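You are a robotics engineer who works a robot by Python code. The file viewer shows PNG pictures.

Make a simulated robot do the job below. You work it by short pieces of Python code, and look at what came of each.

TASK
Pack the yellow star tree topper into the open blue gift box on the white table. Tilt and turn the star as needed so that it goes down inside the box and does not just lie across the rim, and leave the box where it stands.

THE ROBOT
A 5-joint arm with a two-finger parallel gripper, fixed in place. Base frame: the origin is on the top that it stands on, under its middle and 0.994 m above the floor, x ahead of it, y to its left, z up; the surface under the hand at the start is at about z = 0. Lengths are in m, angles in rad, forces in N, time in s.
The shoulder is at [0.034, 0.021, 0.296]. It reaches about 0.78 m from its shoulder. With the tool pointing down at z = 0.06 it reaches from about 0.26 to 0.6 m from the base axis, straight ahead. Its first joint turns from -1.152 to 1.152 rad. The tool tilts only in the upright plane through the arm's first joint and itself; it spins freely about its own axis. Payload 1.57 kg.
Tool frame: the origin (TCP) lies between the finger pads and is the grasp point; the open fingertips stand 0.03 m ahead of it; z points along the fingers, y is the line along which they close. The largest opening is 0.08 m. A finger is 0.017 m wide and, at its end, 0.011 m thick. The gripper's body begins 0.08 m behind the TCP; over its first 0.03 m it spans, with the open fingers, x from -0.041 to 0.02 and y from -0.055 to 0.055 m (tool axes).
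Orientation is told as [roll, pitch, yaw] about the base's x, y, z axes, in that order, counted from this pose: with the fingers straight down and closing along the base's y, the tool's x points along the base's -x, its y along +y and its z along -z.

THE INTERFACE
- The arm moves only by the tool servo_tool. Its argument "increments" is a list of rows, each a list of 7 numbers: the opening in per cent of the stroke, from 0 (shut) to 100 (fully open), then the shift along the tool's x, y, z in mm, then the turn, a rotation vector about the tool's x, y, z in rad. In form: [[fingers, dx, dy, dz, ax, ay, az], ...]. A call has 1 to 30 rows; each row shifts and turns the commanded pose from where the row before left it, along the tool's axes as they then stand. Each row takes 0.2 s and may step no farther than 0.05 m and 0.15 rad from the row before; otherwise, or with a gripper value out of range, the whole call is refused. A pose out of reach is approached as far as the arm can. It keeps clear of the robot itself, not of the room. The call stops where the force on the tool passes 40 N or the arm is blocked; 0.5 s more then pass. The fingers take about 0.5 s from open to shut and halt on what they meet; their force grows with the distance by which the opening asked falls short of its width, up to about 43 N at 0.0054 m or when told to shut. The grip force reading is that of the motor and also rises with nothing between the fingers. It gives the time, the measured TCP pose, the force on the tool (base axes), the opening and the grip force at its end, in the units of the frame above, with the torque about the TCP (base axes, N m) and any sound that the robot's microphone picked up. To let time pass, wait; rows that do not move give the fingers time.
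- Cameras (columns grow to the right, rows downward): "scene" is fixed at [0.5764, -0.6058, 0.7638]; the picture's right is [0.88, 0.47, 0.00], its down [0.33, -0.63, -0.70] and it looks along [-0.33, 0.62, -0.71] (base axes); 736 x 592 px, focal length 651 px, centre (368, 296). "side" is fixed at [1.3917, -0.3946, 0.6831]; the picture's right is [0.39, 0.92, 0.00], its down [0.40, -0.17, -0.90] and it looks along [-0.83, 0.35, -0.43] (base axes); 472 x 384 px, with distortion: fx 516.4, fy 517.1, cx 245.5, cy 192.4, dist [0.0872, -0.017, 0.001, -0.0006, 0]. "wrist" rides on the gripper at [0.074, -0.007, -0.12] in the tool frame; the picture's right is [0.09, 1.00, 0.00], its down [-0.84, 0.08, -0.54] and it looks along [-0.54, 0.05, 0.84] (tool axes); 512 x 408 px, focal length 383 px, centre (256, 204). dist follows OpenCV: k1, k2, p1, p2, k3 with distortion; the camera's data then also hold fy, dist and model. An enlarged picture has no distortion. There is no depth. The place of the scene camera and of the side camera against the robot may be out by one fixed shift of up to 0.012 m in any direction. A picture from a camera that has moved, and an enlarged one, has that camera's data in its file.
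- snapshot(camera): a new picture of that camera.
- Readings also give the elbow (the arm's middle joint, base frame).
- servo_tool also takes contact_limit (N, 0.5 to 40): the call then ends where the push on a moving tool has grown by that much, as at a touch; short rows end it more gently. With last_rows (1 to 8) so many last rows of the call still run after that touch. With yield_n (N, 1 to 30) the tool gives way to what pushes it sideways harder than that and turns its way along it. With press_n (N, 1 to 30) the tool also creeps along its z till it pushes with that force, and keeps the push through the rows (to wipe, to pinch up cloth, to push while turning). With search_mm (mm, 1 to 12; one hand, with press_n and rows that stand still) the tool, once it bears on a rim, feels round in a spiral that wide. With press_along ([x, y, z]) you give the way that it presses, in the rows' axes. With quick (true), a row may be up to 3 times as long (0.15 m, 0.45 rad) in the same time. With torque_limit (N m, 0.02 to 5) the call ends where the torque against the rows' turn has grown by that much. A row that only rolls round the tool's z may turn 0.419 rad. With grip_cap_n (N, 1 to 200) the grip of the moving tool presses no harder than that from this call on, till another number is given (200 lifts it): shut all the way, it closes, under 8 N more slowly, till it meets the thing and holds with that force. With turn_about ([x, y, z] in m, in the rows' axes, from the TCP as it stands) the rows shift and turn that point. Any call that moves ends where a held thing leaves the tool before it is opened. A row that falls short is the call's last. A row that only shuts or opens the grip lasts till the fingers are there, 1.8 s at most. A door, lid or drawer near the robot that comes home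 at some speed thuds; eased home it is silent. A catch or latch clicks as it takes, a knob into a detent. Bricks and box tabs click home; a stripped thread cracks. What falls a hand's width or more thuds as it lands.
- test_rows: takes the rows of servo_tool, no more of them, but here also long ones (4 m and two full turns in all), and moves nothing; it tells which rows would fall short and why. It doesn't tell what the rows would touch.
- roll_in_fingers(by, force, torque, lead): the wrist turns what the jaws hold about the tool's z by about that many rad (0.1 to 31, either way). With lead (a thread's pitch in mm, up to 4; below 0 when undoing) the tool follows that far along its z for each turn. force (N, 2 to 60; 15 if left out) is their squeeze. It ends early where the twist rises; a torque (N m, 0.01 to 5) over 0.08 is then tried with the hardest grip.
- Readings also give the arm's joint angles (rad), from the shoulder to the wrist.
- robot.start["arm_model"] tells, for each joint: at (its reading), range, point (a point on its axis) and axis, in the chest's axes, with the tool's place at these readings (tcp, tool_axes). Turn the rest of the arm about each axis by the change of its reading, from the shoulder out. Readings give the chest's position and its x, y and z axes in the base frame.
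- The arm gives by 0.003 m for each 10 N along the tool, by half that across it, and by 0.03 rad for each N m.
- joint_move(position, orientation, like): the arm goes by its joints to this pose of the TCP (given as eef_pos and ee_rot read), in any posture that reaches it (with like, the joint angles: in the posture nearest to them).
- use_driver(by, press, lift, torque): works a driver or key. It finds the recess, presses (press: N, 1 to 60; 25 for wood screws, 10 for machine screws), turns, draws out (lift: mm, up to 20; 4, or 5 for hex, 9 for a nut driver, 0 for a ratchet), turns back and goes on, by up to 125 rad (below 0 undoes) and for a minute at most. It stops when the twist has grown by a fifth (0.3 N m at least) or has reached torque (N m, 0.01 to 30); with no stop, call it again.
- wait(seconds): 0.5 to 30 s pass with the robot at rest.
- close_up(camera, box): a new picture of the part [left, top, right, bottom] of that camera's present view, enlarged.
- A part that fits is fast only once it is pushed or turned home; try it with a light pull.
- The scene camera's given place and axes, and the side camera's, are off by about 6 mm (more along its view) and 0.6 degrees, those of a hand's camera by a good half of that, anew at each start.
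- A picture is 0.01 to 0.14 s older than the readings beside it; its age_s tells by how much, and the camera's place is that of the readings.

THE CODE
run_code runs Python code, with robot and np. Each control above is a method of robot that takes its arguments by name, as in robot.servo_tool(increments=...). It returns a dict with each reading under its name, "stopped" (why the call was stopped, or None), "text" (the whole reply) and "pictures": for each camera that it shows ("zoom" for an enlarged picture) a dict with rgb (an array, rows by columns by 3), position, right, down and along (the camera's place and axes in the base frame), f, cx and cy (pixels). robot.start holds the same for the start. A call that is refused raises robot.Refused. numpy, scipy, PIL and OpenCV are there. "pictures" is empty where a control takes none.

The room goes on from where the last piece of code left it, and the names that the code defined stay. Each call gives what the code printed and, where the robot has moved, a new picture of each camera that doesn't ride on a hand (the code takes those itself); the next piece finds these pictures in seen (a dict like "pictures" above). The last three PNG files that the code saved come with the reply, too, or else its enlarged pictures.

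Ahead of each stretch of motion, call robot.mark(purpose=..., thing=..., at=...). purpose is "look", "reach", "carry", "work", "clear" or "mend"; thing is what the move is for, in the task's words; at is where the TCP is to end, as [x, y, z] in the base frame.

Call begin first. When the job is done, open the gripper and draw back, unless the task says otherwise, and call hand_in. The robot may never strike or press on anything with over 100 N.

Request:
begin()

```text
The code runs in /workdir/runs/start0.
t: 0.0
eef_pos: [0.3246, 0.2049, 0.3685]
ee_rot: [-0.001, 0.0, 0.0]
force: [-0.3, -0.6, 0.4]
wrist_torque: [-0.03, -0.01, -0.05]
gripper_width: 0.0801
grasp_force: 0.0
joint angles: [-0.564, 0.07, 0.0, 1.477, 0.0, 1.597, 0.564]
elbow: [0.0712, 0.0422, 0.5481]
chest position: [-0.0002, -0.0007, 0.2967]
chest axes: [[1.0, 0.0, 0.0], [0.0, 1.0, 0.0], [0.0, 0.0, 1.0]]
at 0 s; pictures: scene, side
```

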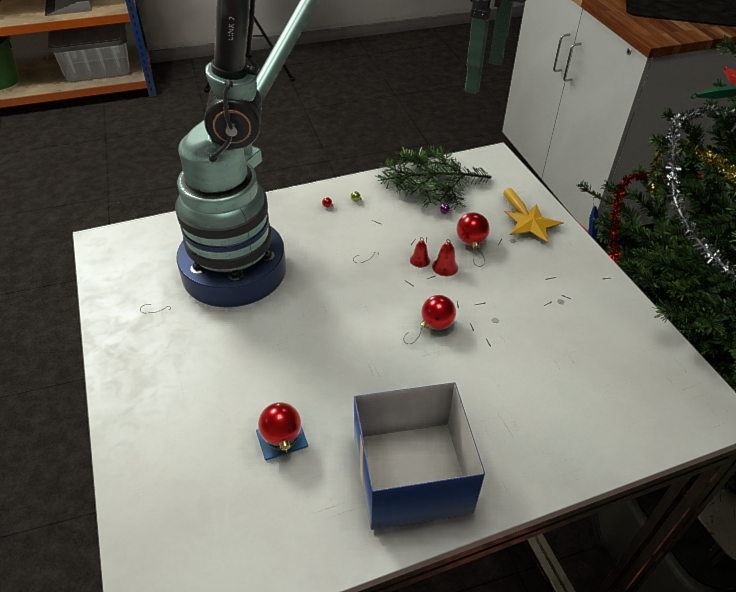

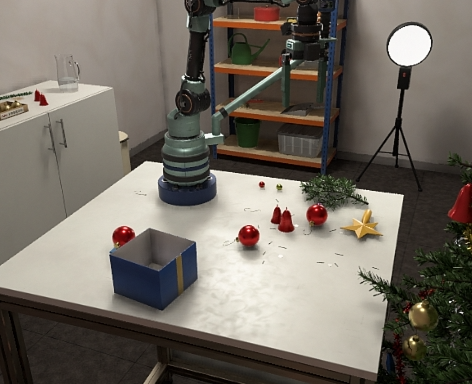

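```python
print(robot.start.keys())
print(robot.start['arm_model'])
for k,v in robot.start['pictures'].items():
    print(k,{a:b for a,b in v.items() if a!='rgb'})
from PIL import Image
z1=robot.close_up(camera='scene',box=[480,170,580,260])['pictures']['zoom']
z2=robot.close_up(camera='side',box=[330,195,395,250])['pictures']['zoom']
w0=robot.snapshot(camera='wrist')['pictures']['wrist']
for n,p in (('a',z1),('b',z2),('c',w0)):
    Image.fromarray(p['rgb']).save(n+'.png'); print({a:b for a,b in p.items() if a!='rgb'},p['rgb'].shape)
```

```text
dict_keys(['stopped', 'text', 't', 'eef_pos', 'ee_rot', 'force', 'wrist_torque', 'gripper_width', 'grasp_force', 'joint angles', 'elbow', 'chest position', 'chest axes', 'pictures', 'arm_model'])
{'at': [-0.56339, 0.06894, 0.0, 1.47637, 0.0, 1.59628, 0.56357], 'range': [[-1.11701, 1.11701], [-1.46608, 2.05949], [0.0, 0.0], [0.03491, 2.56563], [0.0, 0.0], [-1.8675, 2.16421], [-3.00197, 3.00197]], 'point': [[0.0, 0.0, -0.106], [0.0338, 0.0214, 0.0], [0.0383, 0.0242, 0.0771], [0.0689, 0.0436, 0.2554], [0.1502, 0.0949, 0.2817], [0.324, 0.2047, 0.2869], [0.324, 0.2047, 0.2269]], 'axis': [[0.0, 0.0, -1.0], [-0.5341, 0.8454, 0.0], [0.0, 0.0, 0.0], [-0.5341, 0.8454, 0.0], [0.0, 0.0, 0.0], [-0.5341, 0.8454, 0.0], [0.0001, 0.0001, -1.0]], 'slides': [False, False, False, False, False, False, False], 'tcp': [0.324, 0.2047, 0.0719], 'tool_axes': [[-1.0, 0.0001, -0.0001], [0.0001, 1.0, 0.0001], [0.0001, 0.0001, -1.0]]}
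scene {'position': array([ 0.5764, -0.6058,  0.7638]), 'right': array([0.8848, 0.466 , 0.    ]), 'down': array([ 0.3331, -0.6324, -0.6994]), 'along': array([-0.3259,  0.6188, -0.7148]), 'f': 650.8, 'cx': 368.0, 'cy': 296.0, 'age_s': 0.04}
wrist {'position': array([0.25  , 0.1966, 0.4894]), 'right': array([-9.260e-02,  9.957e-01, -8.000e-04]), 'down': array([0.8371, 0.0783, 0.5416]), 'along': array([ 0.5393,  0.0494, -0.8407]), 'f': 383.3, 'cx': 256.0, 'cy': 204.0, 'age_s': 0.047}
side {'position': array([ 1.3917, -0.3946,  0.6831]), 'right': array([0.3853, 0.9228, 0.    ]), 'down': array([ 0.3959, -0.1653, -0.9033]), 'along': array([-0.8336,  0.348 , -0.429 ]), 'f': 516.4, 'cx': 245.5, 'cy': 192.4, 'fy': 517.1, 'dist': array([ 0.0872, -0.017 ,  0.001 , -0.0006,  0.    ]), 'model': 'radial', 'age_s': 0.069}
{'position': array([ 0.5764, -0.6058,  0.7638]), 'right': array([0.8848, 0.466 , 0.    ]), 'down': array([ 0.3331, -0.6324, -0.6994]), 'along': array([-0.3259,  0.6188, -0.7148]), 'f': 4280.7, 'cx': -697.6, 'cy': 828.8, 'age_s': 0.04} (592, 736, 3)
{'position': array([ 1.3917, -0.3946,  0.6831]), 'right': array([0.3853, 0.9228, 0.    ]), 'down': array([ 0.3959, -0.1653, -0.9033]), 'along': array([-0.8336,  0.348 , -0.429 ]), 'f': 3605.5, 'cx': -576.4, 'cy': -17.7, 'age_s': 0.069} (383, 472, 3)
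{'position': array([0.25  , 0.1966, 0.4894]), 'right': array([-9.260e-02,  9.957e-01, -8.000e-04]), 'down': array([0.8371, 0.0783, 0.5416]), 'along': array([ 0.5393,  0.0494, -0.8407]), 'f': 383.3, 'cx': 256.0, 'cy': 204.0, 'age_s': 0.047} (408, 512, 3)
at 0 s; pictures: a.png, b.png, c.png
```

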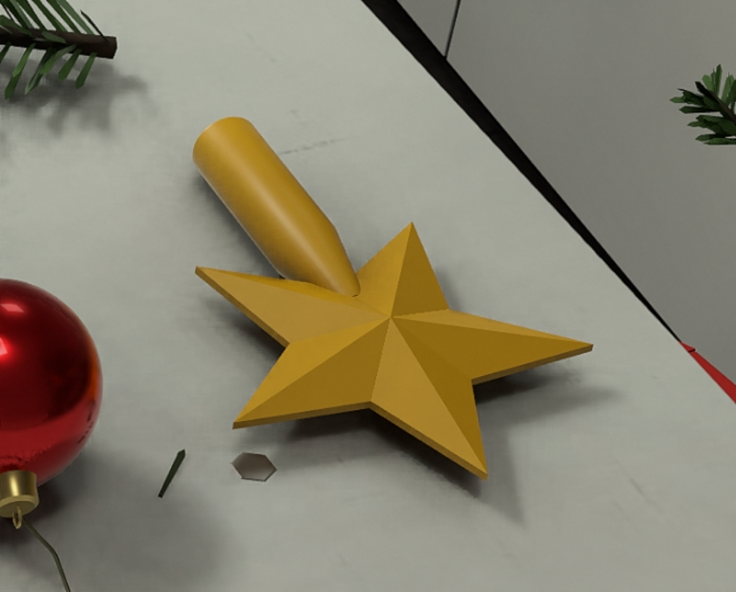

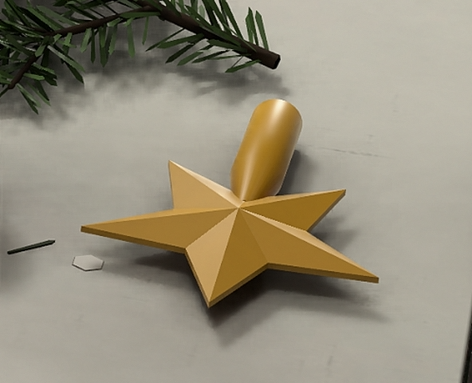

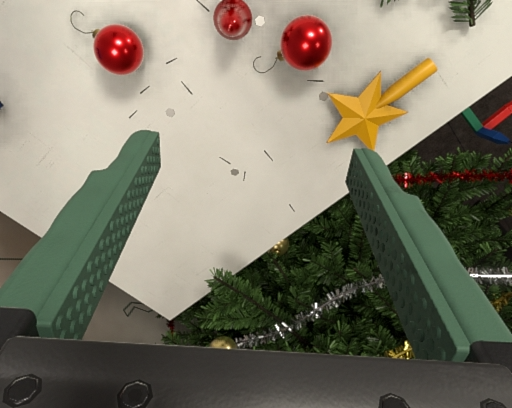

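```python
z3=robot.close_up(camera='scene',box=[325,370,515,540])['pictures']['zoom']
z4=robot.close_up(camera='side',box=[95,218,215,318])['pictures']['zoom']
z5=robot.close_up(camera='wrist',box=[310,45,450,160])['pictures']['zoom']
for n,p in (('a',z3),('b',z4),('c',z5)):
    Image.fromarray(p['rgb']).save(n+'.png'); print({a:b for a,b in p.items() if a!='rgb'},p['rgb'].shape)
```

```text
{'position': array([ 0.5764, -0.6058,  0.7638]), 'right': array([0.8848, 0.466 , 0.    ]), 'down': array([ 0.3331, -0.6324, -0.6994]), 'along': array([-0.3259,  0.6188, -0.7148]), 'f': 2266.3, 'cx': 186.9, 'cy': -257.7, 'age_s': 0.04} (592, 736, 3)
{'position': array([ 1.3917, -0.3946,  0.6831]), 'right': array([0.3853, 0.9228, 0.    ]), 'down': array([ 0.3959, -0.1653, -0.9033]), 'along': array([-0.8336,  0.348 , -0.429 ]), 'f': 1988.9, 'cx': 581.8, 'cy': -97.7, 'age_s': 0.069} (383, 472, 3)
{'position': array([0.25  , 0.1966, 0.4894]), 'right': array([-9.260e-02,  9.957e-01, -8.000e-04]), 'down': array([0.8371, 0.0783, 0.5416]), 'along': array([ 0.5393,  0.0494, -0.8407]), 'f': 1359.8, 'cx': -183.9, 'cy': 564.1, 'age_s': 0.047} (408, 512, 3)
at 0 s; pictures: a.png, b.png, c.png
```

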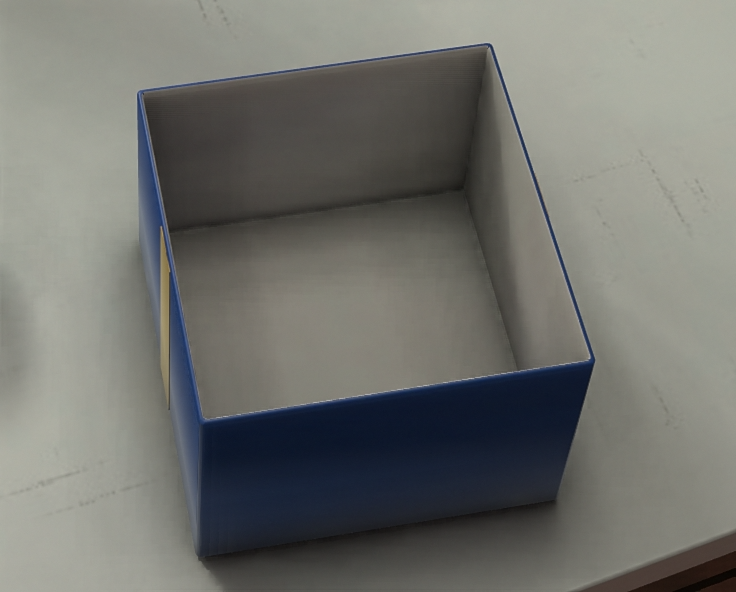

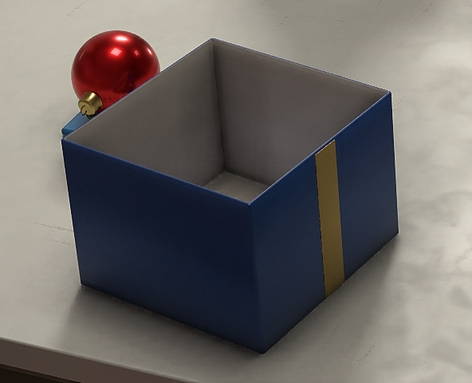

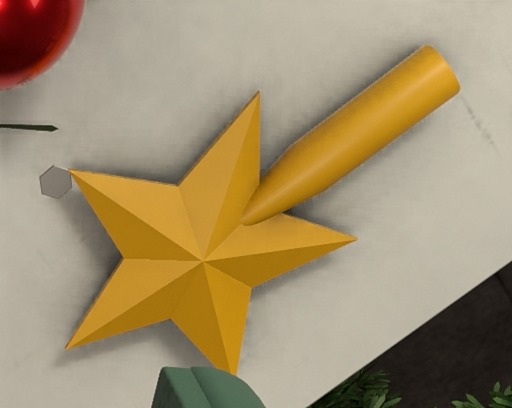

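```python
np.set_printoptions(precision=4,suppress=True,linewidth=150)
def ray(p,uv):
    d=p['along']+p['right']*(uv[0]-p['cx'])/p['f']+p['down']*(uv[1]-p['cy'])/p.get('fy',p['f'])
    return np.array(p['position']),d/np.linalg.norm(d)
def tri(*obs):
    A=np.zeros((3,3));b=np.zeros(3);rs=[]
    for p,uv in obs:
        o,d=ray(p,uv);M=np.eye(3)-np.outer(d,d);A+=M;b+=M@o;rs.append((o,M))
    x=np.linalg.solve(A,b)
    return x,np.array([np.linalg.norm(M@(x-o)) for o,M in rs])
def onz(p,uv,z):
    o,d=ray(p,uv);return o+d*(z-o[2])/d[2]
def proj(p,X):
    v=np.asarray(X)-p['position']
    return np.stack([p['cx']+p['f']*(v@p['right'])/(v@p['along']),p['cy']+p.get('fy',p['f'])*(v@p['down'])/(v@p['along'])],-1)
S={'top':((486,474),(209,303),(66,349)),
'armR':((234,423),(81,227),(70,171)),
'legR':((196,268),(169,161),(259,91)),
'legL':((412,223),(346,190),(357,238)),
'armL':((592,345),(378,277),(234,381)),
'apex':((391,317),(239,208),(203,261))}
for k,(a,b,c) in S.items():
    print(k,*tri((z1,a),(z2,b),(z5,c)),'| 2:',*tri((z1,a),(z2,b)),'| sw',*tri((z1,a),(z5,c)))
B={'A':((139,92),(212,39)),'B':((491,44),(391,92)),'C':((594,360),(250,205)),'D':((203,422),(62,138)),'Cb':((556,501),(264,354)),'Db':((199,558),(81,284))}
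P={}
for k,(a,b) in B.items():
    P[k],e=tri((z3,a),(z4,b));print(k,P[k],e)
for a,b in ('AB','BC','CD','DA','AC','BD'): print(a,b,np.linalg.norm(P[a]-P[b]))
print(onz(z3,(556,501),0),onz(z4,(264,354),0),onz(z3,(199,558),0),onz(z4,(81,284),0))
```

```text
top [0.4511 0.3096 0.0122] [0.0007 0.0006 0.0005] | 2: [0.452  0.3082 0.0133] [0.0001 0.0001] | sw [0.4515 0.3103 0.0114] [0.0003 0.0003]
armR [0.3843 0.2976 0.0123] [0.0011 0.0012 0.0008] | 2: [0.3859 0.2955 0.0139] [0.0006 0.0006] | sw [0.3847 0.2988 0.0115] [0.0005 0.0005]
legR [0.3521 0.3573 0.0121] [0.0015 0.0006 0.001 ] | 2: [0.354  0.3553 0.0138] [0.0002 0.0002] | sw [0.3523 0.3582 0.0111] [0.0011 0.0011]
legL [0.3994 0.4064 0.0121] [0.0015 0.0007 0.0011] | 2: [0.4014 0.4042 0.014 ] [0.0003 0.0003] | sw [0.3999 0.4079 0.0101] [0.001 0.001]
armL [0.4597 0.3772 0.0117] [0.0019 0.001  0.0015] | 2: [0.4619 0.3747 0.014 ] [0.0005 0.0005] | sw [0.4604 0.3786 0.0092] [0.0013 0.0013]
apex [0.4096 0.3497 0.0218] [0.0014 0.0007 0.0009] | 2: [0.4114 0.3476 0.0235] [0. 0.] | sw [0.41   0.3509 0.0203] [0.0009 0.0009]
A [ 0.3397 -0.1945  0.0966] [0.0029 0.0029]
B [ 0.4426 -0.1155  0.0973] [0.0019 0.0019]
C [ 0.5207 -0.2171  0.0955] [0.0023 0.0023]
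D [ 0.4187 -0.2967  0.0968] [0.0026 0.0026]
Cb [ 0.5199 -0.2171 -0.0027] [0.0013 0.0013]
Db [ 0.4177 -0.2967 -0.002 ] [0.0026 0.0026]
A B 0.12974614935993967
B C 0.12819387150242562
C D 0.12937680160099818
D A 0.1291239879618266
A C 0.1823786949725998
B D 0.1827897410529341
[ 0.5198 -0.217   0.    ] [ 0.5243 -0.219   0.    ] [ 0.4173 -0.2947  0.    ] [ 0.4225 -0.2994  0.    ]
at 0 s; pictures: none, as the robot has not moved
```

```python
tips=np.array([tri((z1,a),(z2,b),(z5,c))[0] for k,(a,b,c) in S.items() if k!='apex'])
c0=tips.mean(0);print(c0,np.linalg.norm(tips-c0,axis=1))
ang=np.arctan2(*(tips-c0)[:,[1,0]].T);print(np.degrees(ang),(np.degrees(ang)+72*np.arange(5)+180)%360-180)
a0=np.radians(np.mean((np.degrees(ang)+72*np.arange(5)+180)%360-180))
u=np.array([np.cos(a0),np.sin(a0),0]);v=np.array([-u[1],u[0],0])
cw=np.mean([onz(z5,S[k][2],0.012) for k in list(S)[:5]],0);print(cw)
for uv in [(425,45),(460,91),(294,143),(325,190),(178,184),(123,258),(171,318),(251,287),(243,221)]:
    x=onz(z5,uv,0.0105)-cw;print(uv,x@u,x@v,np.linalg.norm(x))
z6=robot.close_up(camera='scene',box=[440,440,510,500])['pictures']['zoom']
z7=robot.close_up(camera='wrist',box=[370,50,445,115])['pictures']['zoom']
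z8=robot.close_up(camera='scene',box=[340,375,470,450])['pictures']['zoom']
for n,p in (('a',z6),('b',z7),('c',z8)):
    Image.fromarray(p['rgb']).save(n+'.png'); print(p['f'],p['cx'],p['cy'])
```

```text
[0.4093 0.3496 0.0121] [0.0579 0.0577 0.0578 0.0577 0.0574]
[ -43.8007 -115.684   172.3641   99.8913   28.7024] [-43.8007 -43.684  -43.6359 -44.1087 -43.2976]
[0.4085 0.3498 0.012 ]
(425, 45) -0.09678580290575656 -0.010149076800052418 0.09732802989892128
(460, 91) -0.09871872336694117 0.01142943464101899 0.09938947791095383
(294, 143) -0.046817001362875275 -0.010272959067032891 0.04795430433865555
(325, 190) -0.04664851578838378 0.011542108018693022 0.048078626049152744
(178, 184) -0.008347808085350603 -0.024563415132054726 0.02598648230868311
(123, 258) 0.02176756661653183 -0.014573187535160292 0.02623842128139767
(171, 318) 0.021352300451454347 0.01675281976681659 0.027181385261031456
(251, 287) -0.007721470510829682 0.02580094042976377 0.026973313365432714
(243, 221) -0.018674629691071074 0.002198946338097305 0.01886338143325488
6421.1 -687.7 -1420.8
2405.7 -695.0 966.6
3684.5 158.5 -363.6
at 0 s; pictures: a.png, b.png, c.png
```

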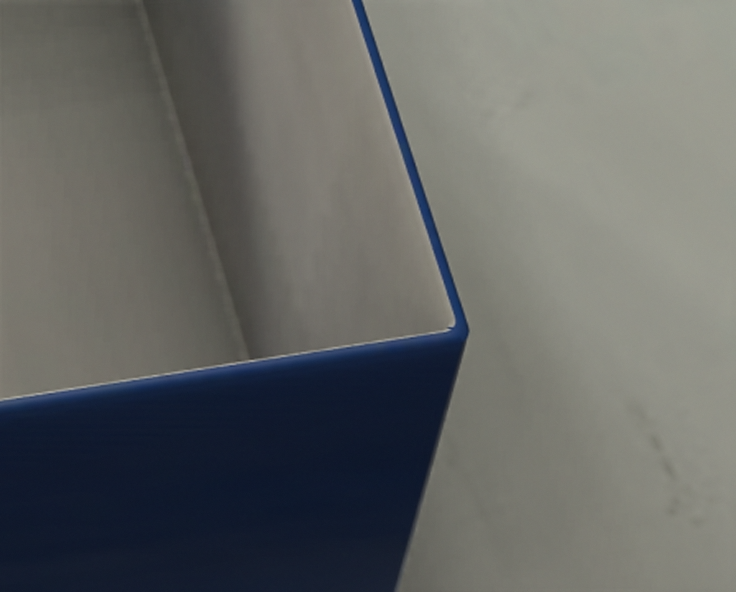

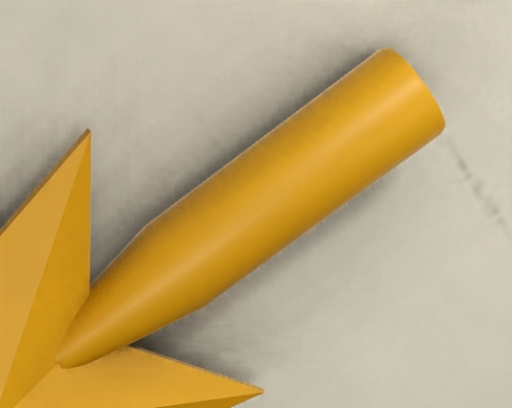

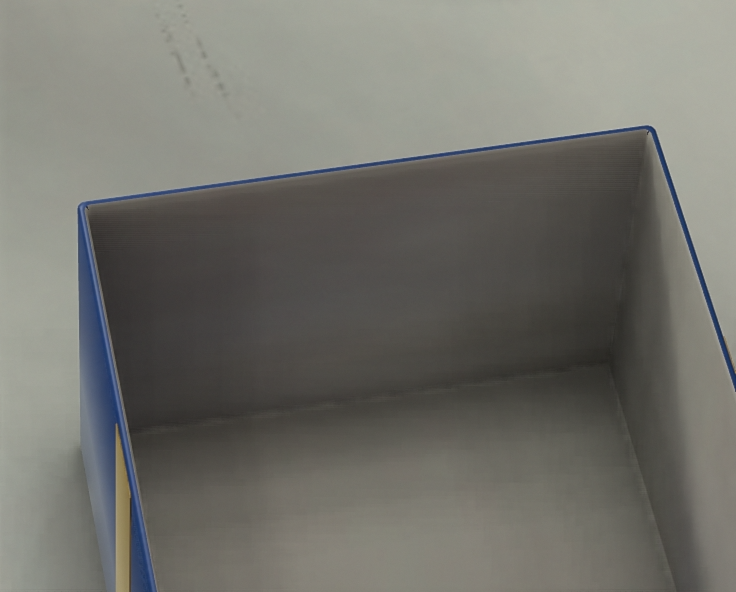

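```python
from scipy.spatial.transform import Rotation as Rot
Rs=0.0577
pts=[]
for k in range(5):
    a=np.radians(72*k)
    for s in(-1,1): pts.append([Rs*np.cos(a),Rs*np.sin(a),s*0.0012])
pts+=[[0,0,.011],[0,0,-.011]]
for a in np.linspace(0,2*np.pi,24,endpoint=False):
    for x in(-0.098,-0.047): pts.append([x,0.0108*np.cos(a),0.0108*np.sin(a)])
pts=np.array(pts)
for pit in(0,15,20,25,30,35,40):
    row=[]
    for rol in(0,10,20,30,40):
        best=None
        for yw in np.arange(25,65,.5):
            X=Rot.from_euler('xyz',[rol,pit,yw],degrees=True).apply(pts);e=X.max(0)-X.min(0)
            if best is None or max(e[:2])<best[0]: best=(max(e[:2]),e[2],yw-45)
        row.append('%.4f h%.3f y%+.1f'%best)
    print(pit,' | '.join(row))
za=robot.close_up(camera='scene',box=[540,100,736,330])['pictures']['zoom']
zb=robot.close_up(camera='side',box=[330,160,472,340])['pictures']['zoom']
for n,p in (('a',za),('b',zb)):
    Image.fromarray(p['rgb']).save(n+'.png')
sc=robot.start['pictures']['scene'];sd=robot.start['pictures']['side']
for z in (0,.05,.1,.15,.2,.25,.3):
    X=onz(sc,(578,186),z);print(X,proj(sd,X),proj(w0,X))
```

```text
0 0.1283 h0.022 y+0.0 | 0.1279 h0.022 y+0.0 | 0.1263 h0.040 y+0.0 | 0.1236 h0.057 y+0.0 | 0.1198 h0.072 y+0.0
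15 0.1260 h0.052 y+0.0 | 0.1253 h0.052 y-2.5 | 0.1231 h0.060 y-5.0 | 0.1223 h0.068 y-4.5 | 0.1208 h0.075 y-3.5
20 0.1241 h0.065 y+0.0 | 0.1232 h0.064 y-4.0 | 0.1216 h0.068 y-6.0 | 0.1209 h0.077 y-5.5 | 0.1195 h0.084 y-4.5
25 0.1216 h0.077 y+0.0 | 0.1204 h0.077 y-5.0 | 0.1194 h0.077 y-7.0 | 0.1189 h0.085 y-6.5 | 0.1178 h0.092 y-5.5
30 0.1187 h0.088 y+0.0 | 0.1170 h0.088 y-6.5 | 0.1164 h0.088 y-8.0 | 0.1162 h0.092 y-8.0 | 0.1152 h0.099 y-7.0
35 0.1152 h0.099 y+0.0 | 0.1128 h0.099 y-8.5 | 0.1129 h0.099 y-9.5 | 0.1127 h0.099 y-9.5 | 0.1120 h0.105 y-8.5
40 0.1112 h0.109 y+0.0 | 0.1079 h0.109 y-11.0 | 0.1086 h0.109 y-11.5 | 0.1087 h0.109 y-11.5 | 0.1078 h0.110 y-10.5
[0.4526 0.5158 0.    ] [422.8446 227.5859] [469.9618 153.6533]
[0.4607 0.4424 0.05  ] [405.0377 217.4821] [430.6022 171.2177]
[0.4688 0.369  0.1   ] [385.741  206.5331] [384.0813 191.9778]
[0.4769 0.2955 0.15  ] [364.7597 194.6282] [328.249  216.8932]
[0.485  0.2221 0.2   ] [341.8629 181.6365] [259.9989 247.3502]
[0.4931 0.1487 0.25  ] [316.7758 167.4019] [174.6697 285.4287]
[0.5012 0.0753 0.3   ] [289.1684 151.7373] [ 64.9338 334.3988]
at 0 s; pictures: a.png, b.png
```

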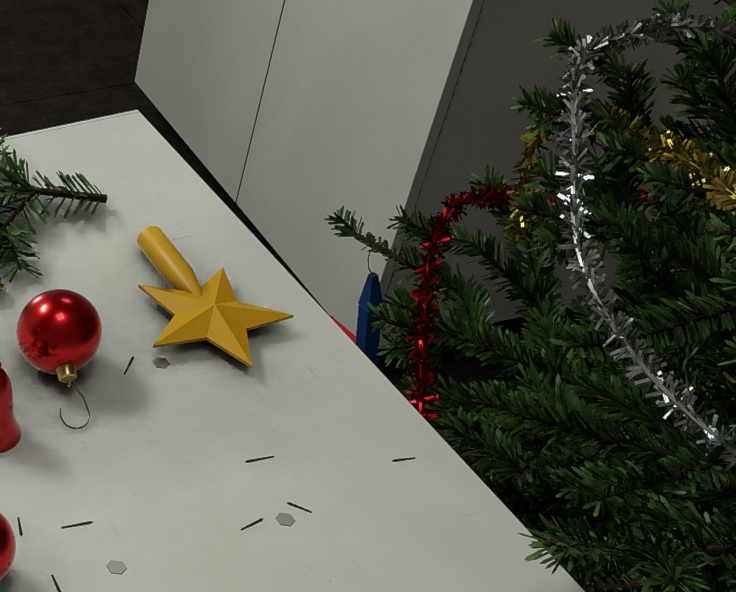

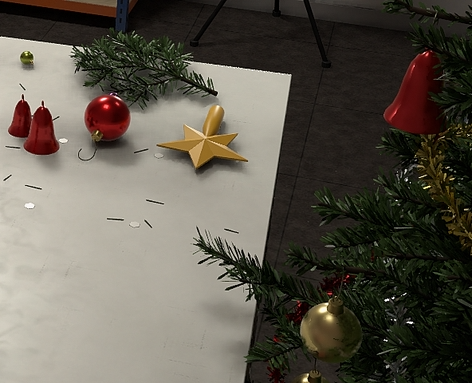

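```python
R0=np.diag([-1.,1,-1])
def Rz(a): return Rot.from_euler('z',a).as_matrix()
def Ry(a): return Rot.from_euler('y',a).as_matrix()
def Rof(rpy): return Rot.from_euler('xyz',rpy).as_matrix()@R0
def Rtool(p,tilt,spin):
    # tilt>0: fingers point inward; spin: about tool axis, relative to radial
    az=np.arctan2(p[1],p[0]);return Rz(az)@Ry(tilt)@Rz(spin)@R0
bc=np.mean([P[k] for k in 'ABCD'],0)
ba=np.mean([np.arctan2(*(P['B']-P['A'])[[1,0]]),np.arctan2(*(P['C']-P['D'])[[1,0]]),np.arctan2(*(P['A']-P['D'])[[1,0]])-np.pi/2,np.arctan2(*(P['B']-P['C'])[[1,0]])-np.pi/2])
print(bc,np.degrees(ba))
G=0.059;D=0.022
def star_in_tool(lean=0):
    X=pts+[G,0,0]
    X=Rot.from_euler('x',lean).apply(X)
    return X@R0.T+[0,0,D]
def place(Xt,tilt,spin,zlow=0.003):
    p=np.array([bc[0],bc[1],0.08])
    for i in range(8):
        R=Rtool(p,tilt,spin);X=(Xt@R.T+p-[bc[0],bc[1],0])@Rz(ba)
        m=(X.max(0)+X.min(0))/2;m[2]=X[:,2].min()-zlow
        p=p-Rz(ba)@m
    return p,X.max(0)-X.min(0)
for lean in(-15,0,15):
  for tilt in(25,30,33,36,-30):
    best=min(((max(place(star_in_tool(np.radians(lean)),np.radians(tilt),np.radians(s))[1][:2]),s) for s in np.arange(0,50,1)+(180 if tilt<0 else 0)))
    print(lean,tilt,best,*place(star_in_tool(np.radians(lean)),np.radians(tilt),np.radians(best[1])))
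```

```text
[ 0.4304 -0.206   0.0966] 37.688580305807015
-15 25 (np.float64(0.12249039453243492), np.int64(20)) [ 0.4002 -0.2039  0.0704] [0.1218 0.1225 0.0728]
-15 30 (np.float64(0.11989270123900461), np.int64(19)) [ 0.4024 -0.2049  0.0783] [0.1193 0.1199 0.0842]
-15 33 (np.float64(0.11802925853489693), np.int64(19)) [ 0.4037 -0.2055  0.0826] [0.118  0.1175 0.0905]
-15 36 (np.float64(0.11588948564562435), np.int64(18)) [ 0.4051 -0.2062  0.087 ] [0.1159 0.1156 0.097 ]
-15 -30 (np.float64(0.11948146201282206), np.int64(198)) [ 0.458  -0.2077  0.0786] [0.1195 0.119  0.0846]
0 25 (np.float64(0.12164634629965573), np.int64(15)) [ 0.4    -0.2069  0.0717] [0.1214 0.1216 0.0744]
0 30 (np.float64(0.1183736517937014), np.int64(13)) [ 0.4025 -0.2084  0.0799] [0.118  0.1184 0.0862]
0 33 (np.float64(0.11604131812999785), np.int64(12)) [ 0.404  -0.2094  0.0846] [0.1159 0.116  0.093 ]
0 36 (np.float64(0.113672838506259), np.int64(11)) [ 0.4056 -0.2103  0.0891] [0.1137 0.1134 0.0996]
0 -30 (np.float64(0.1183955410819704), np.int64(191)) [ 0.4581 -0.2044  0.0804] [0.1184 0.1184 0.0868]
15 25 (np.float64(0.11981838465867274), np.int64(12)) [ 0.4009 -0.2086  0.0733] [0.1193 0.1198 0.0762]
15 30 (np.float64(0.11706190586422666), np.int64(11)) [ 0.4032 -0.2101  0.0803] [0.1171 0.1162 0.0867]
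15 33 (np.float64(0.11508342374897133), np.int64(10)) [ 0.4045 -0.211   0.085 ] [0.1151 0.1141 0.0935]
15 36 (np.float64(0.11294911095976248), np.int64(9)) [ 0.406  -0.2119  0.0895] [0.1129 0.1117 0.1   ]
15 -30 (np.float64(0.11704024259439338), np.int64(187)) [ 0.4575 -0.2027  0.081 ] [0.1161 0.117  0.0876]
at 0 s; pictures: none, as the robot has not moved
```

```python
last=robot.start
def cur(): return np.array(last['eef_pos'],float),Rof(last['ee_rot'])
def state():
    p,R=cur();az=np.arctan2(p[1],p[0]);M=Rz(-az)@R@R0
    tilt=np.arctan2(M[0,2],M[2,2]);M=Ry(-tilt)@M
    return p,tilt,np.arctan2(M[1,0],M[0,0])
def rows_for(poses,grips):
    p,R=cur();rows=[]
    grips=np.broadcast_to(grips,len(poses))
    for (q,Q),g in zip(poses,grips):
        rows.append([float(g),*map(float,R.T@(q-p)*1000),*map(float,Rot.from_matrix(R.T@Q).as_rotvec())]);p,R=q,Q
    return rows
def run(rows,**k):
    global last
    last=robot.servo_tool(increments=rows,**k);print(last['text']);return last
def ss(t): t=np.clip(t,0,1);return t*t*(3-2*t)
gp=c0-G*u
p0,_=cur();p1=np.array([gp[0],gp[1],0.10])
N=13;poses=[];gr=[]
for i in range(1,N+1):
    s=ss(i/N);mid=np.array([p1[0],p1[1],0.26])
    q=(1-s)**2*p0+2*s*(1-s)*mid+s*s*p1
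    poses.append((q,Rz(a0*s)@R0));gr.append(100-45*s)
rows=rows_for(poses,gr)
print(np.array(rows));print(robot.test_rows(increments=rows)['text'])
robot.mark(purpose='reach',thing='yellow star tree topper',at=[float(gp[0]),float(gp[1]),0.033])
run(rows)
w1=robot.snapshot(camera='wrist')['pictures']['wrist']
Image.fromarray(w1['rgb']).resize((1024,816),Image.LANCZOS).save('a.png')
```

```text
[[99.2421 -1.406   6.1988  3.6629 -0.001   0.      0.0128]
 [97.1325 -3.5735 16.7391 10.3679  0.      0.      0.0358]
 [93.9167 -4.2518 24.1093 16.2391  0.      0.      0.0545]
 [89.8407 -3.3819 28.0355 21.3392  0.      0.      0.0691]
 [85.1502 -1.4584 28.5963 25.6019  0.      0.      0.0795]
 [80.091   0.7494 26.2403 28.8687  0.      0.      0.0858]
 [74.909   2.4984 21.7608 30.9197  0.      0.      0.0878]
 [69.8498  3.3164 16.1813 31.5041  0.      0.      0.0858]
 [65.1593  3.1287 10.5649 30.3713  0.      0.      0.0795]
 [61.0833  2.2338  5.8036 27.3012  0.      0.      0.0691]
 [57.8675  1.1431  2.4501 22.1355  0.      0.      0.0545]
 [55.7579  0.3388  0.6335 14.8078  0.      0.      0.0358]
 [55.      0.0271  0.0466  5.3746  0.      0.      0.0128]]
every row is in reach
t: 3.2
eef_pos: [0.3668, 0.3903, 0.0994]
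ee_rot: [0.004, -0.001, -0.768]
force: [0.3, 0.2, 0.2]
wrist_torque: [0.0, -0.01, 0.0]
gripper_width: 0.0432
grasp_force: 0.2
joint angles: [-0.815, 0.906, 0.0, 1.157, 0.0, 1.075, 1.581]
elbow: [0.1761, 0.1886, 0.4374]
joints allow a turn about the tool's z of: [1.396, -4.538]
chest position: [-0.0002, -0.0007, 0.2967]
chest axes: [[1.0, 0.0, 0.0], [0.0, 1.0, 0.0], [0.0, 0.0, 1.0]]
at 3 s; pictures: scene, side, a.png
```

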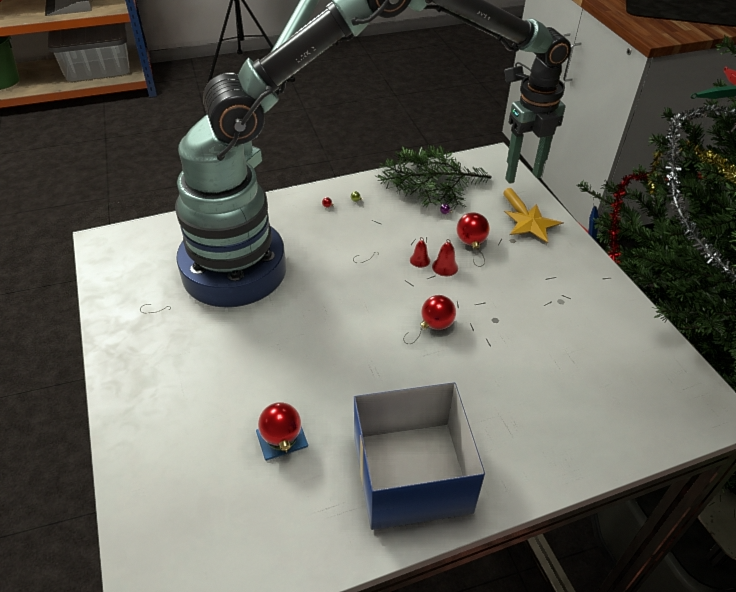

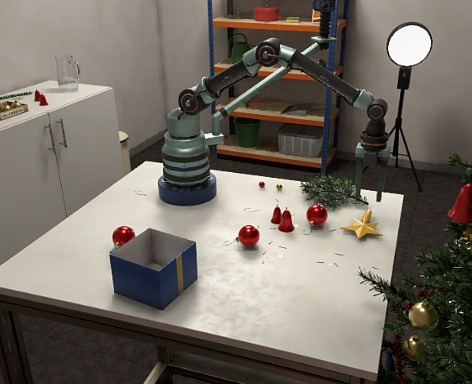

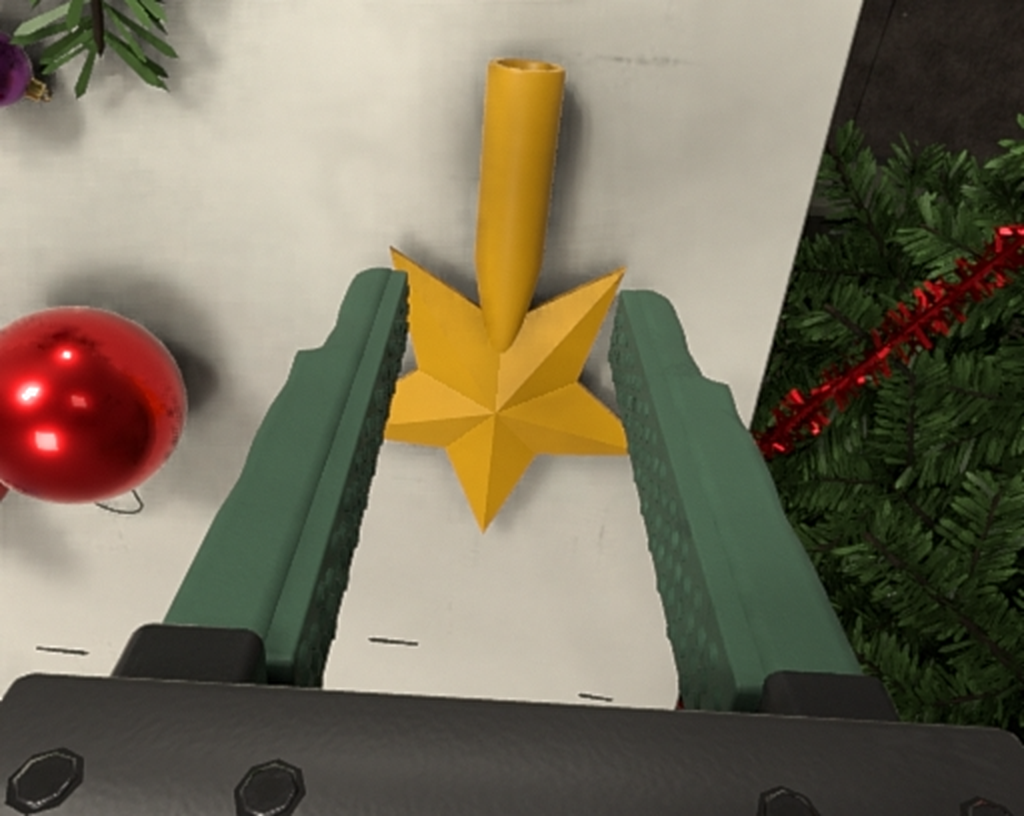

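```python
p,R=cur();pre=(p.copy(),R.copy(),last['gripper_width'])
for n,uv,z in [('top',(484,532),.012),('legR',(390,246),.012),('legL',(626,268),.012),('apex',(495,413),.022),('endR',(488,63),.011),('endL',(565,69),.011)]:
    X=onz(w1,np.array(uv)/2,z);print(n,X,(X-p)@u,(X-p)@v)
    if n in S: print('   ',*tri((w1,np.array(uv)/2),(z5,S[n][2])),*tri((w1,np.array(uv)/2),(z1,S[n][0]),(z2,S[n][1])))
for s in(-1,1): print(proj(w1,p+R@[0.0085,s*0.0216,0.03])*2)
zf1=robot.close_up(camera='scene',box=[475,120,585,210])['pictures']['zoom']
zf2=robot.close_up(camera='side',box=[335,155,405,212])['pictures']['zoom']
from PIL import ImageDraw
def overlay(pic,X,name,col='red',sc=1,lines=None):
    im=Image.fromarray(pic['rgb']);im=im.resize((im.width*sc,im.height*sc),Image.LANCZOS);d=ImageDraw.Draw(im)
    for a,b in proj(pic,np.array(X))*sc: d.ellipse([a-2,b-2,a+2,b+2],outline=col)
    for l in lines or []: d.line([tuple(x) for x in proj(pic,np.array(l))*sc],fill='lime')
    im.save(name)
F=[p+R@[x,s*y,0.03] for s in(-1,1) for x in(-.0085,.0085) for y in(.0216,.0326)]
overlay(zf1,F,'a.png');overlay(zf2,F,'b.png',sc=2);overlay(w1,F,'c.png',sc=2)
```

```text
top [0.4504 0.3121 0.012 ] 0.11451870207512602 0.001241541674161298
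    [0.452  0.3106 0.0095] [0.0001 0.0001] [0.4509 0.3106 0.0114] [0.0009 0.0008 0.0014]
legR [0.3503 0.3605 0.012 ] 0.0086923584564472 -0.03291061570471865
    [0.3516 0.3588 0.0074] [0.0004 0.0004] [0.3513 0.3591 0.0108] [0.0011 0.0018 0.0017]
legL [0.398  0.4093 0.012 ] 0.00941493890652419 0.03523947258309843
    [0.4    0.4086 0.0071] [0.0001 0.0001] [0.399  0.4082 0.0111] [0.0011 0.0017 0.0017]
apex [0.4081 0.3521 0.022 ] 0.056284537720243666 0.0009112463875278673
    [0.4096 0.3508 0.019 ] [0. 0.] [0.4093 0.3508 0.0209] [0.0009 0.0015 0.0014]
endR [0.3308 0.4129 0.011 ] -0.041596352752553675 -0.00856056959250237
endL [0.3441 0.4272 0.011 ] -0.04191723787711676 0.010962470583345133
[409.3783 271.9483]
[612.1434 289.8096]
at 3 s; pictures: a.png, b.png, c.png
```

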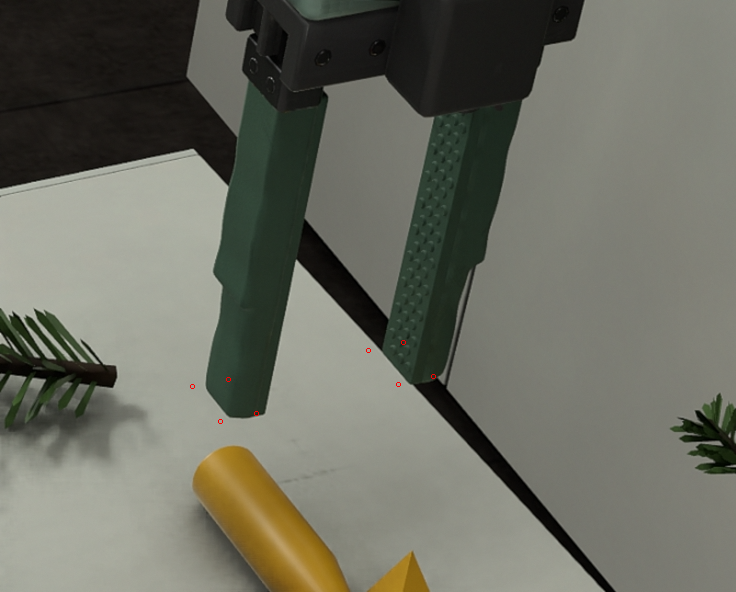

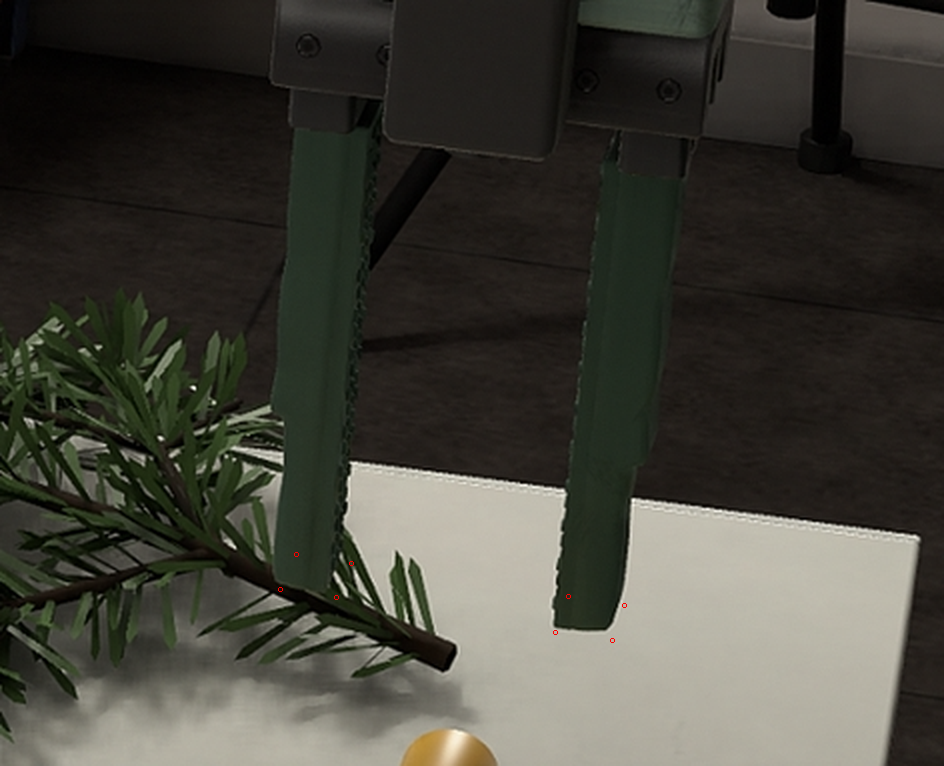

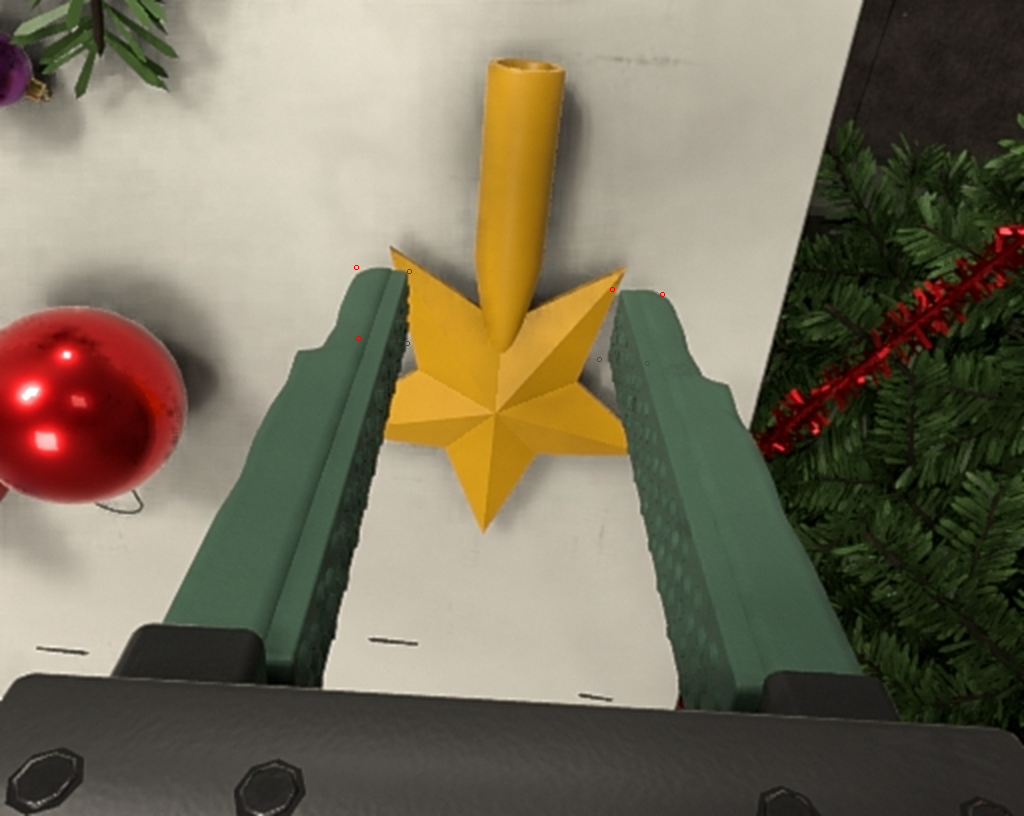

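```python
p0,Rc=cur()
g=np.array([p0[0],p0[1],0.0335])-0.002*u+0.0005*v
N=5
poses=[(p0+(g-p0)*ss(i/N),Rz(a0)@R0) for i in range(1,N+1)]
robot.mark(purpose='reach',thing='yellow star tree topper',at=list(map(float,g)))
run(rows_for(poses,46))
if not last['stopped']:
    run([[0,0,0,0,0,0,0]],grip_cap_n=22)
w2=robot.snapshot(camera='wrist')['pictures']['wrist'];T2=cur()
Image.fromarray(w2['rgb']).resize((1024,816),Image.LANCZOS).save('a.png')
zg1=robot.close_up(camera='scene',box=[475,160,585,250])['pictures']['zoom']
zg2=robot.close_up(camera='side',box=[330,190,400,247])['pictures']['zoom']
Image.fromarray(zg1['rgb']).save('b.png');Image.fromarray(zg2['rgb']).save('c.png')
```

```text
t: 4.7
eef_pos: [0.3651, 0.3937, 0.0321]
ee_rot: [-0.004, -0.001, -0.759]
force: [-0.2, 0.1, -0.2]
wrist_torque: [-0.01, 0.03, 0.01]
gripper_width: 0.0371
grasp_force: 0.0
joint angles: [-0.824, 1.056, 0.0, 1.127, 0.0, 0.962, 1.58]
elbow: [0.1885, 0.2046, 0.4025]
joints allow a turn about the tool's z of: [1.396, -4.538]
chest position: [-0.0002, -0.0007, 0.2967]
chest axes: [[1.0, 0.0, 0.0], [0.0, 1.0, 0.0], [0.0, 0.0, 1.0]]
t: 5.9
eef_pos: [0.3648, 0.3918, 0.0339]
ee_rot: [-0.003, -0.001, -0.759]
force: [1.1, -0.3, 0.4]
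mean force: [-0.01, 0.02, 0.37]
wrist_torque: [-0.03, 0.02, 0.0]
gripper_width: 0.02
grasp_force: 20.8
joint angles: [-0.822, 1.054, 0.0, 1.129, 0.0, 0.963, 1.58]
elbow: [0.1904, 0.2022, 0.4035]
joints allow a turn about the tool's z of: [1.396, -4.538]
chest position: [-0.0002, -0.0007, 0.2967]
chest axes: [[1.0, 0.0, 0.0], [0.0, 1.0, 0.0], [0.0, 0.0, 1.0]]
at 6 s; pictures: scene, side, a.png, b.png, c.png
```

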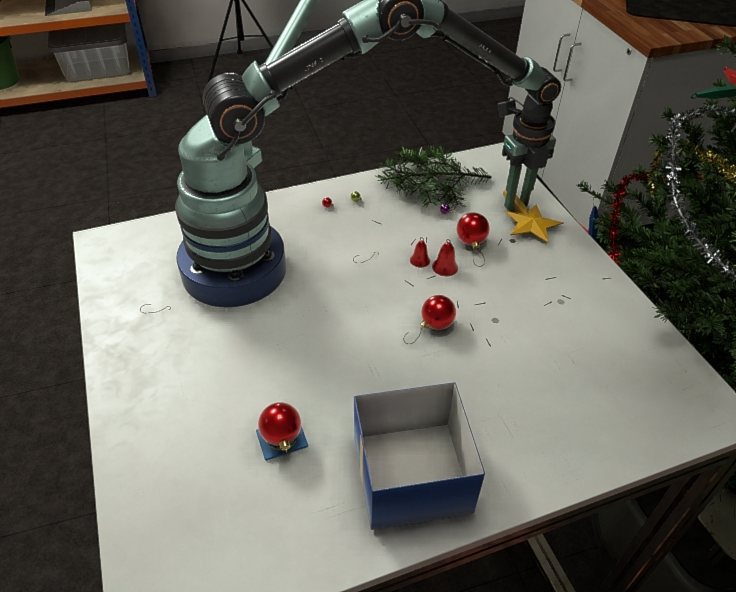

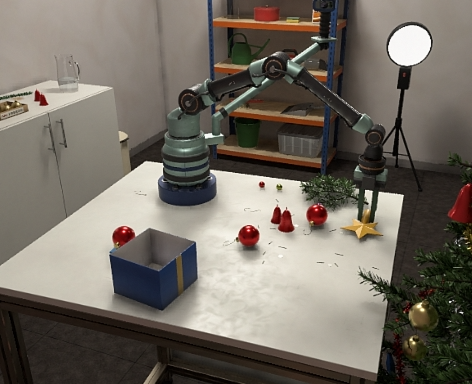

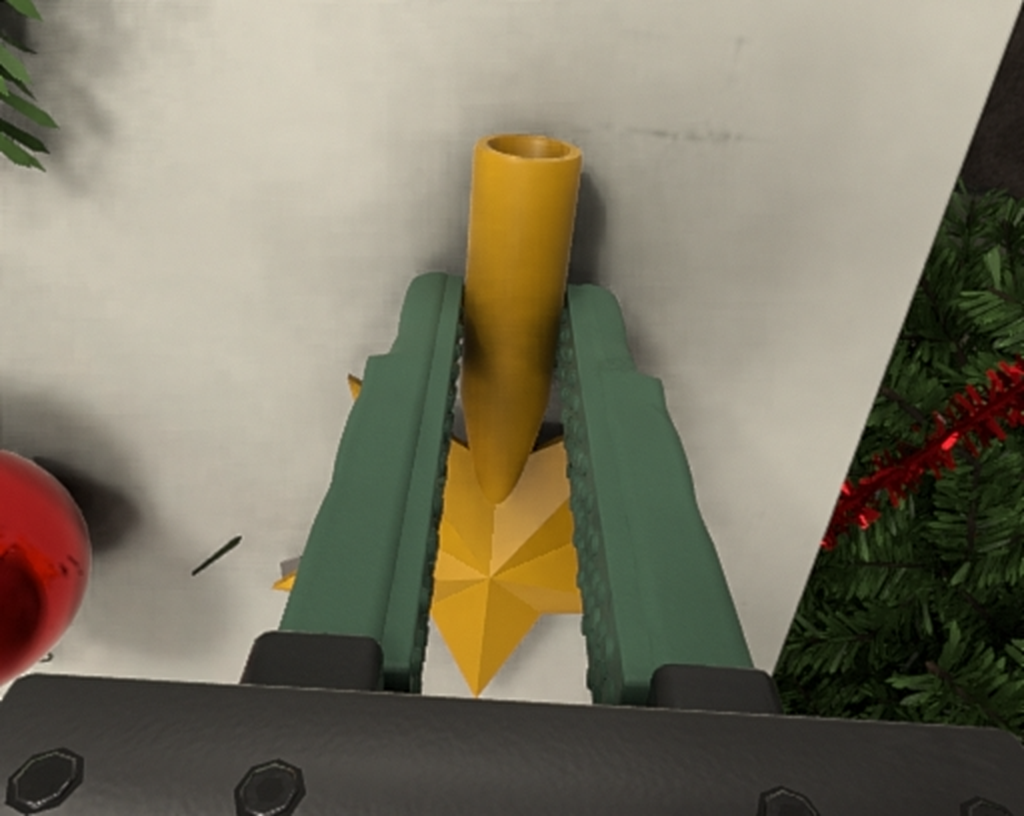

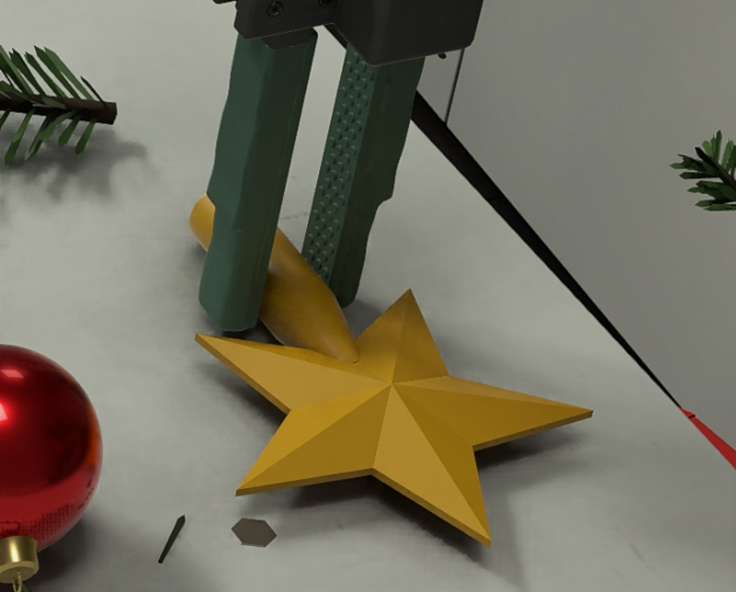

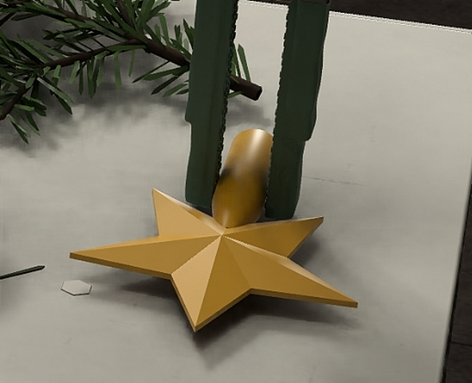

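```python
G=0.0595;D=0.023
Xt=star_in_tool(0)
t1,s1=np.radians(38),np.radians(10.5)
pe,ext=place(Xt,t1,s1,zlow=0.118);print(pe,ext)
p0,t0,s0=state();print(p0,t0,s0)
r0,az0=np.hypot(*p0[:2]),np.arctan2(p0[1],p0[0]);r1,az1=np.hypot(*pe[:2]),np.arctan2(pe[1],pe[0])
N=27;poses=[]
for i in range(1,N+1):
    s=ss((i-2.5)/(N-2.5))
    z=p0[2]+(0.225-p0[2])*ss(i/10)+(pe[2]-0.225)*ss((i-19)/8)
    r=r0+(r1-r0)*ss((i-2.5)/18);az=az0+(az1-az0)*s
    q=np.array([r*np.cos(az),r*np.sin(az),z])
    poses.append((q,Rtool(q,t1*ss((i-6)/(N-6)),s0+(s1-s0)*s)))
for q,Q in poses[::2]: X=Xt@Q.T+q;print(q,X[:,2].min().round(3),np.hypot(X[:,0],X[:,1]).max().round(3))
rows=rows_for(poses,0)
print(np.linalg.norm(np.array(rows)[:,1:4],axis=1).max(),np.linalg.norm(np.array(rows)[:,4:],axis=1).max())
tr=robot.test_rows(increments=rows)['text'];print(tr)
if 'every row is in reach' in tr:
    robot.mark(purpose='carry',thing='yellow star tree topper',at=list(map(float,pe)))
    run(rows+[[0,0,0,0,0,0,0]])
    w3=robot.snapshot(camera='wrist')['pictures']['wrist'];T3=cur()
    Image.fromarray(w3['rgb']).resize((1024,816),Image.LANCZOS).save('a.png')
    zh1=robot.close_up(camera='scene',box=[300,280,540,500])['pictures']['zoom']
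    zh2=robot.close_up(camera='side',box=[85,160,225,290])['pictures']['zoom']
    Image.fromarray(zh1['rgb']).save('b.png');Image.fromarray(zh2['rgb']).save('c.png')
```

```text
[ 0.4068 -0.2111  0.208 ] [0.1123 0.1115 0.1037]
[0.3648 0.3918 0.0339] 0.003009144977848742 -1.580071956966825
[0.3648 0.3918 0.0393] 0.005 0.595
[0.3653 0.3911 0.0752] 0.041 0.595
[0.3765 0.3749 0.1295] 0.095 0.594
[0.3983 0.3394 0.1837] 0.15 0.593
[0.4243 0.2873 0.2196] 0.185 0.59
[0.448  0.2221 0.225 ] 0.189 0.584
[0.4641 0.1484 0.225 ] 0.185 0.574
[0.47   0.0717 0.225 ] 0.177 0.563
[ 0.4659 -0.0027  0.225 ] 0.166 0.559
[ 0.4544 -0.0703  0.225 ] 0.154 0.553
[ 0.4401 -0.128   0.2223] 0.142 0.548
[ 0.4246 -0.1726  0.2165] 0.13 0.543
[ 0.4118 -0.2011  0.2107] 0.122 0.538
[ 0.4068 -0.2111  0.208 ] 0.118 0.536
38.58570868759712 0.06338426411961061
every row is in reach
t: 8.5
eef_pos: [0.4371, 0.2591, 0.2227]
ee_rot: [-0.054, 0.021, -0.658]
force: [-0.1, -0.1, 0.1]
wrist_torque: [0.04, 0.02, 0.01]
gripper_width: 0.0001
grasp_force: 18.8
joint angles: [-0.538, 0.679, 0.0, 1.115, 0.0, 1.405, 1.194]
elbow: [0.1882, 0.1155, 0.4829]
joints allow a turn about the tool's z of: [1.745, -4.189]
chest position: [-0.0002, -0.0007, 0.2967]
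chest axes: [[1.0, 0.0, 0.0], [0.0, 1.0, 0.0], [0.0, 0.0, 1.0]]
heard: thud
stopped in row 10: the held thing left the tool; the commanded pose is now the measured one
at 9 s; pictures: scene, side, a.png, b.png, c.png
```

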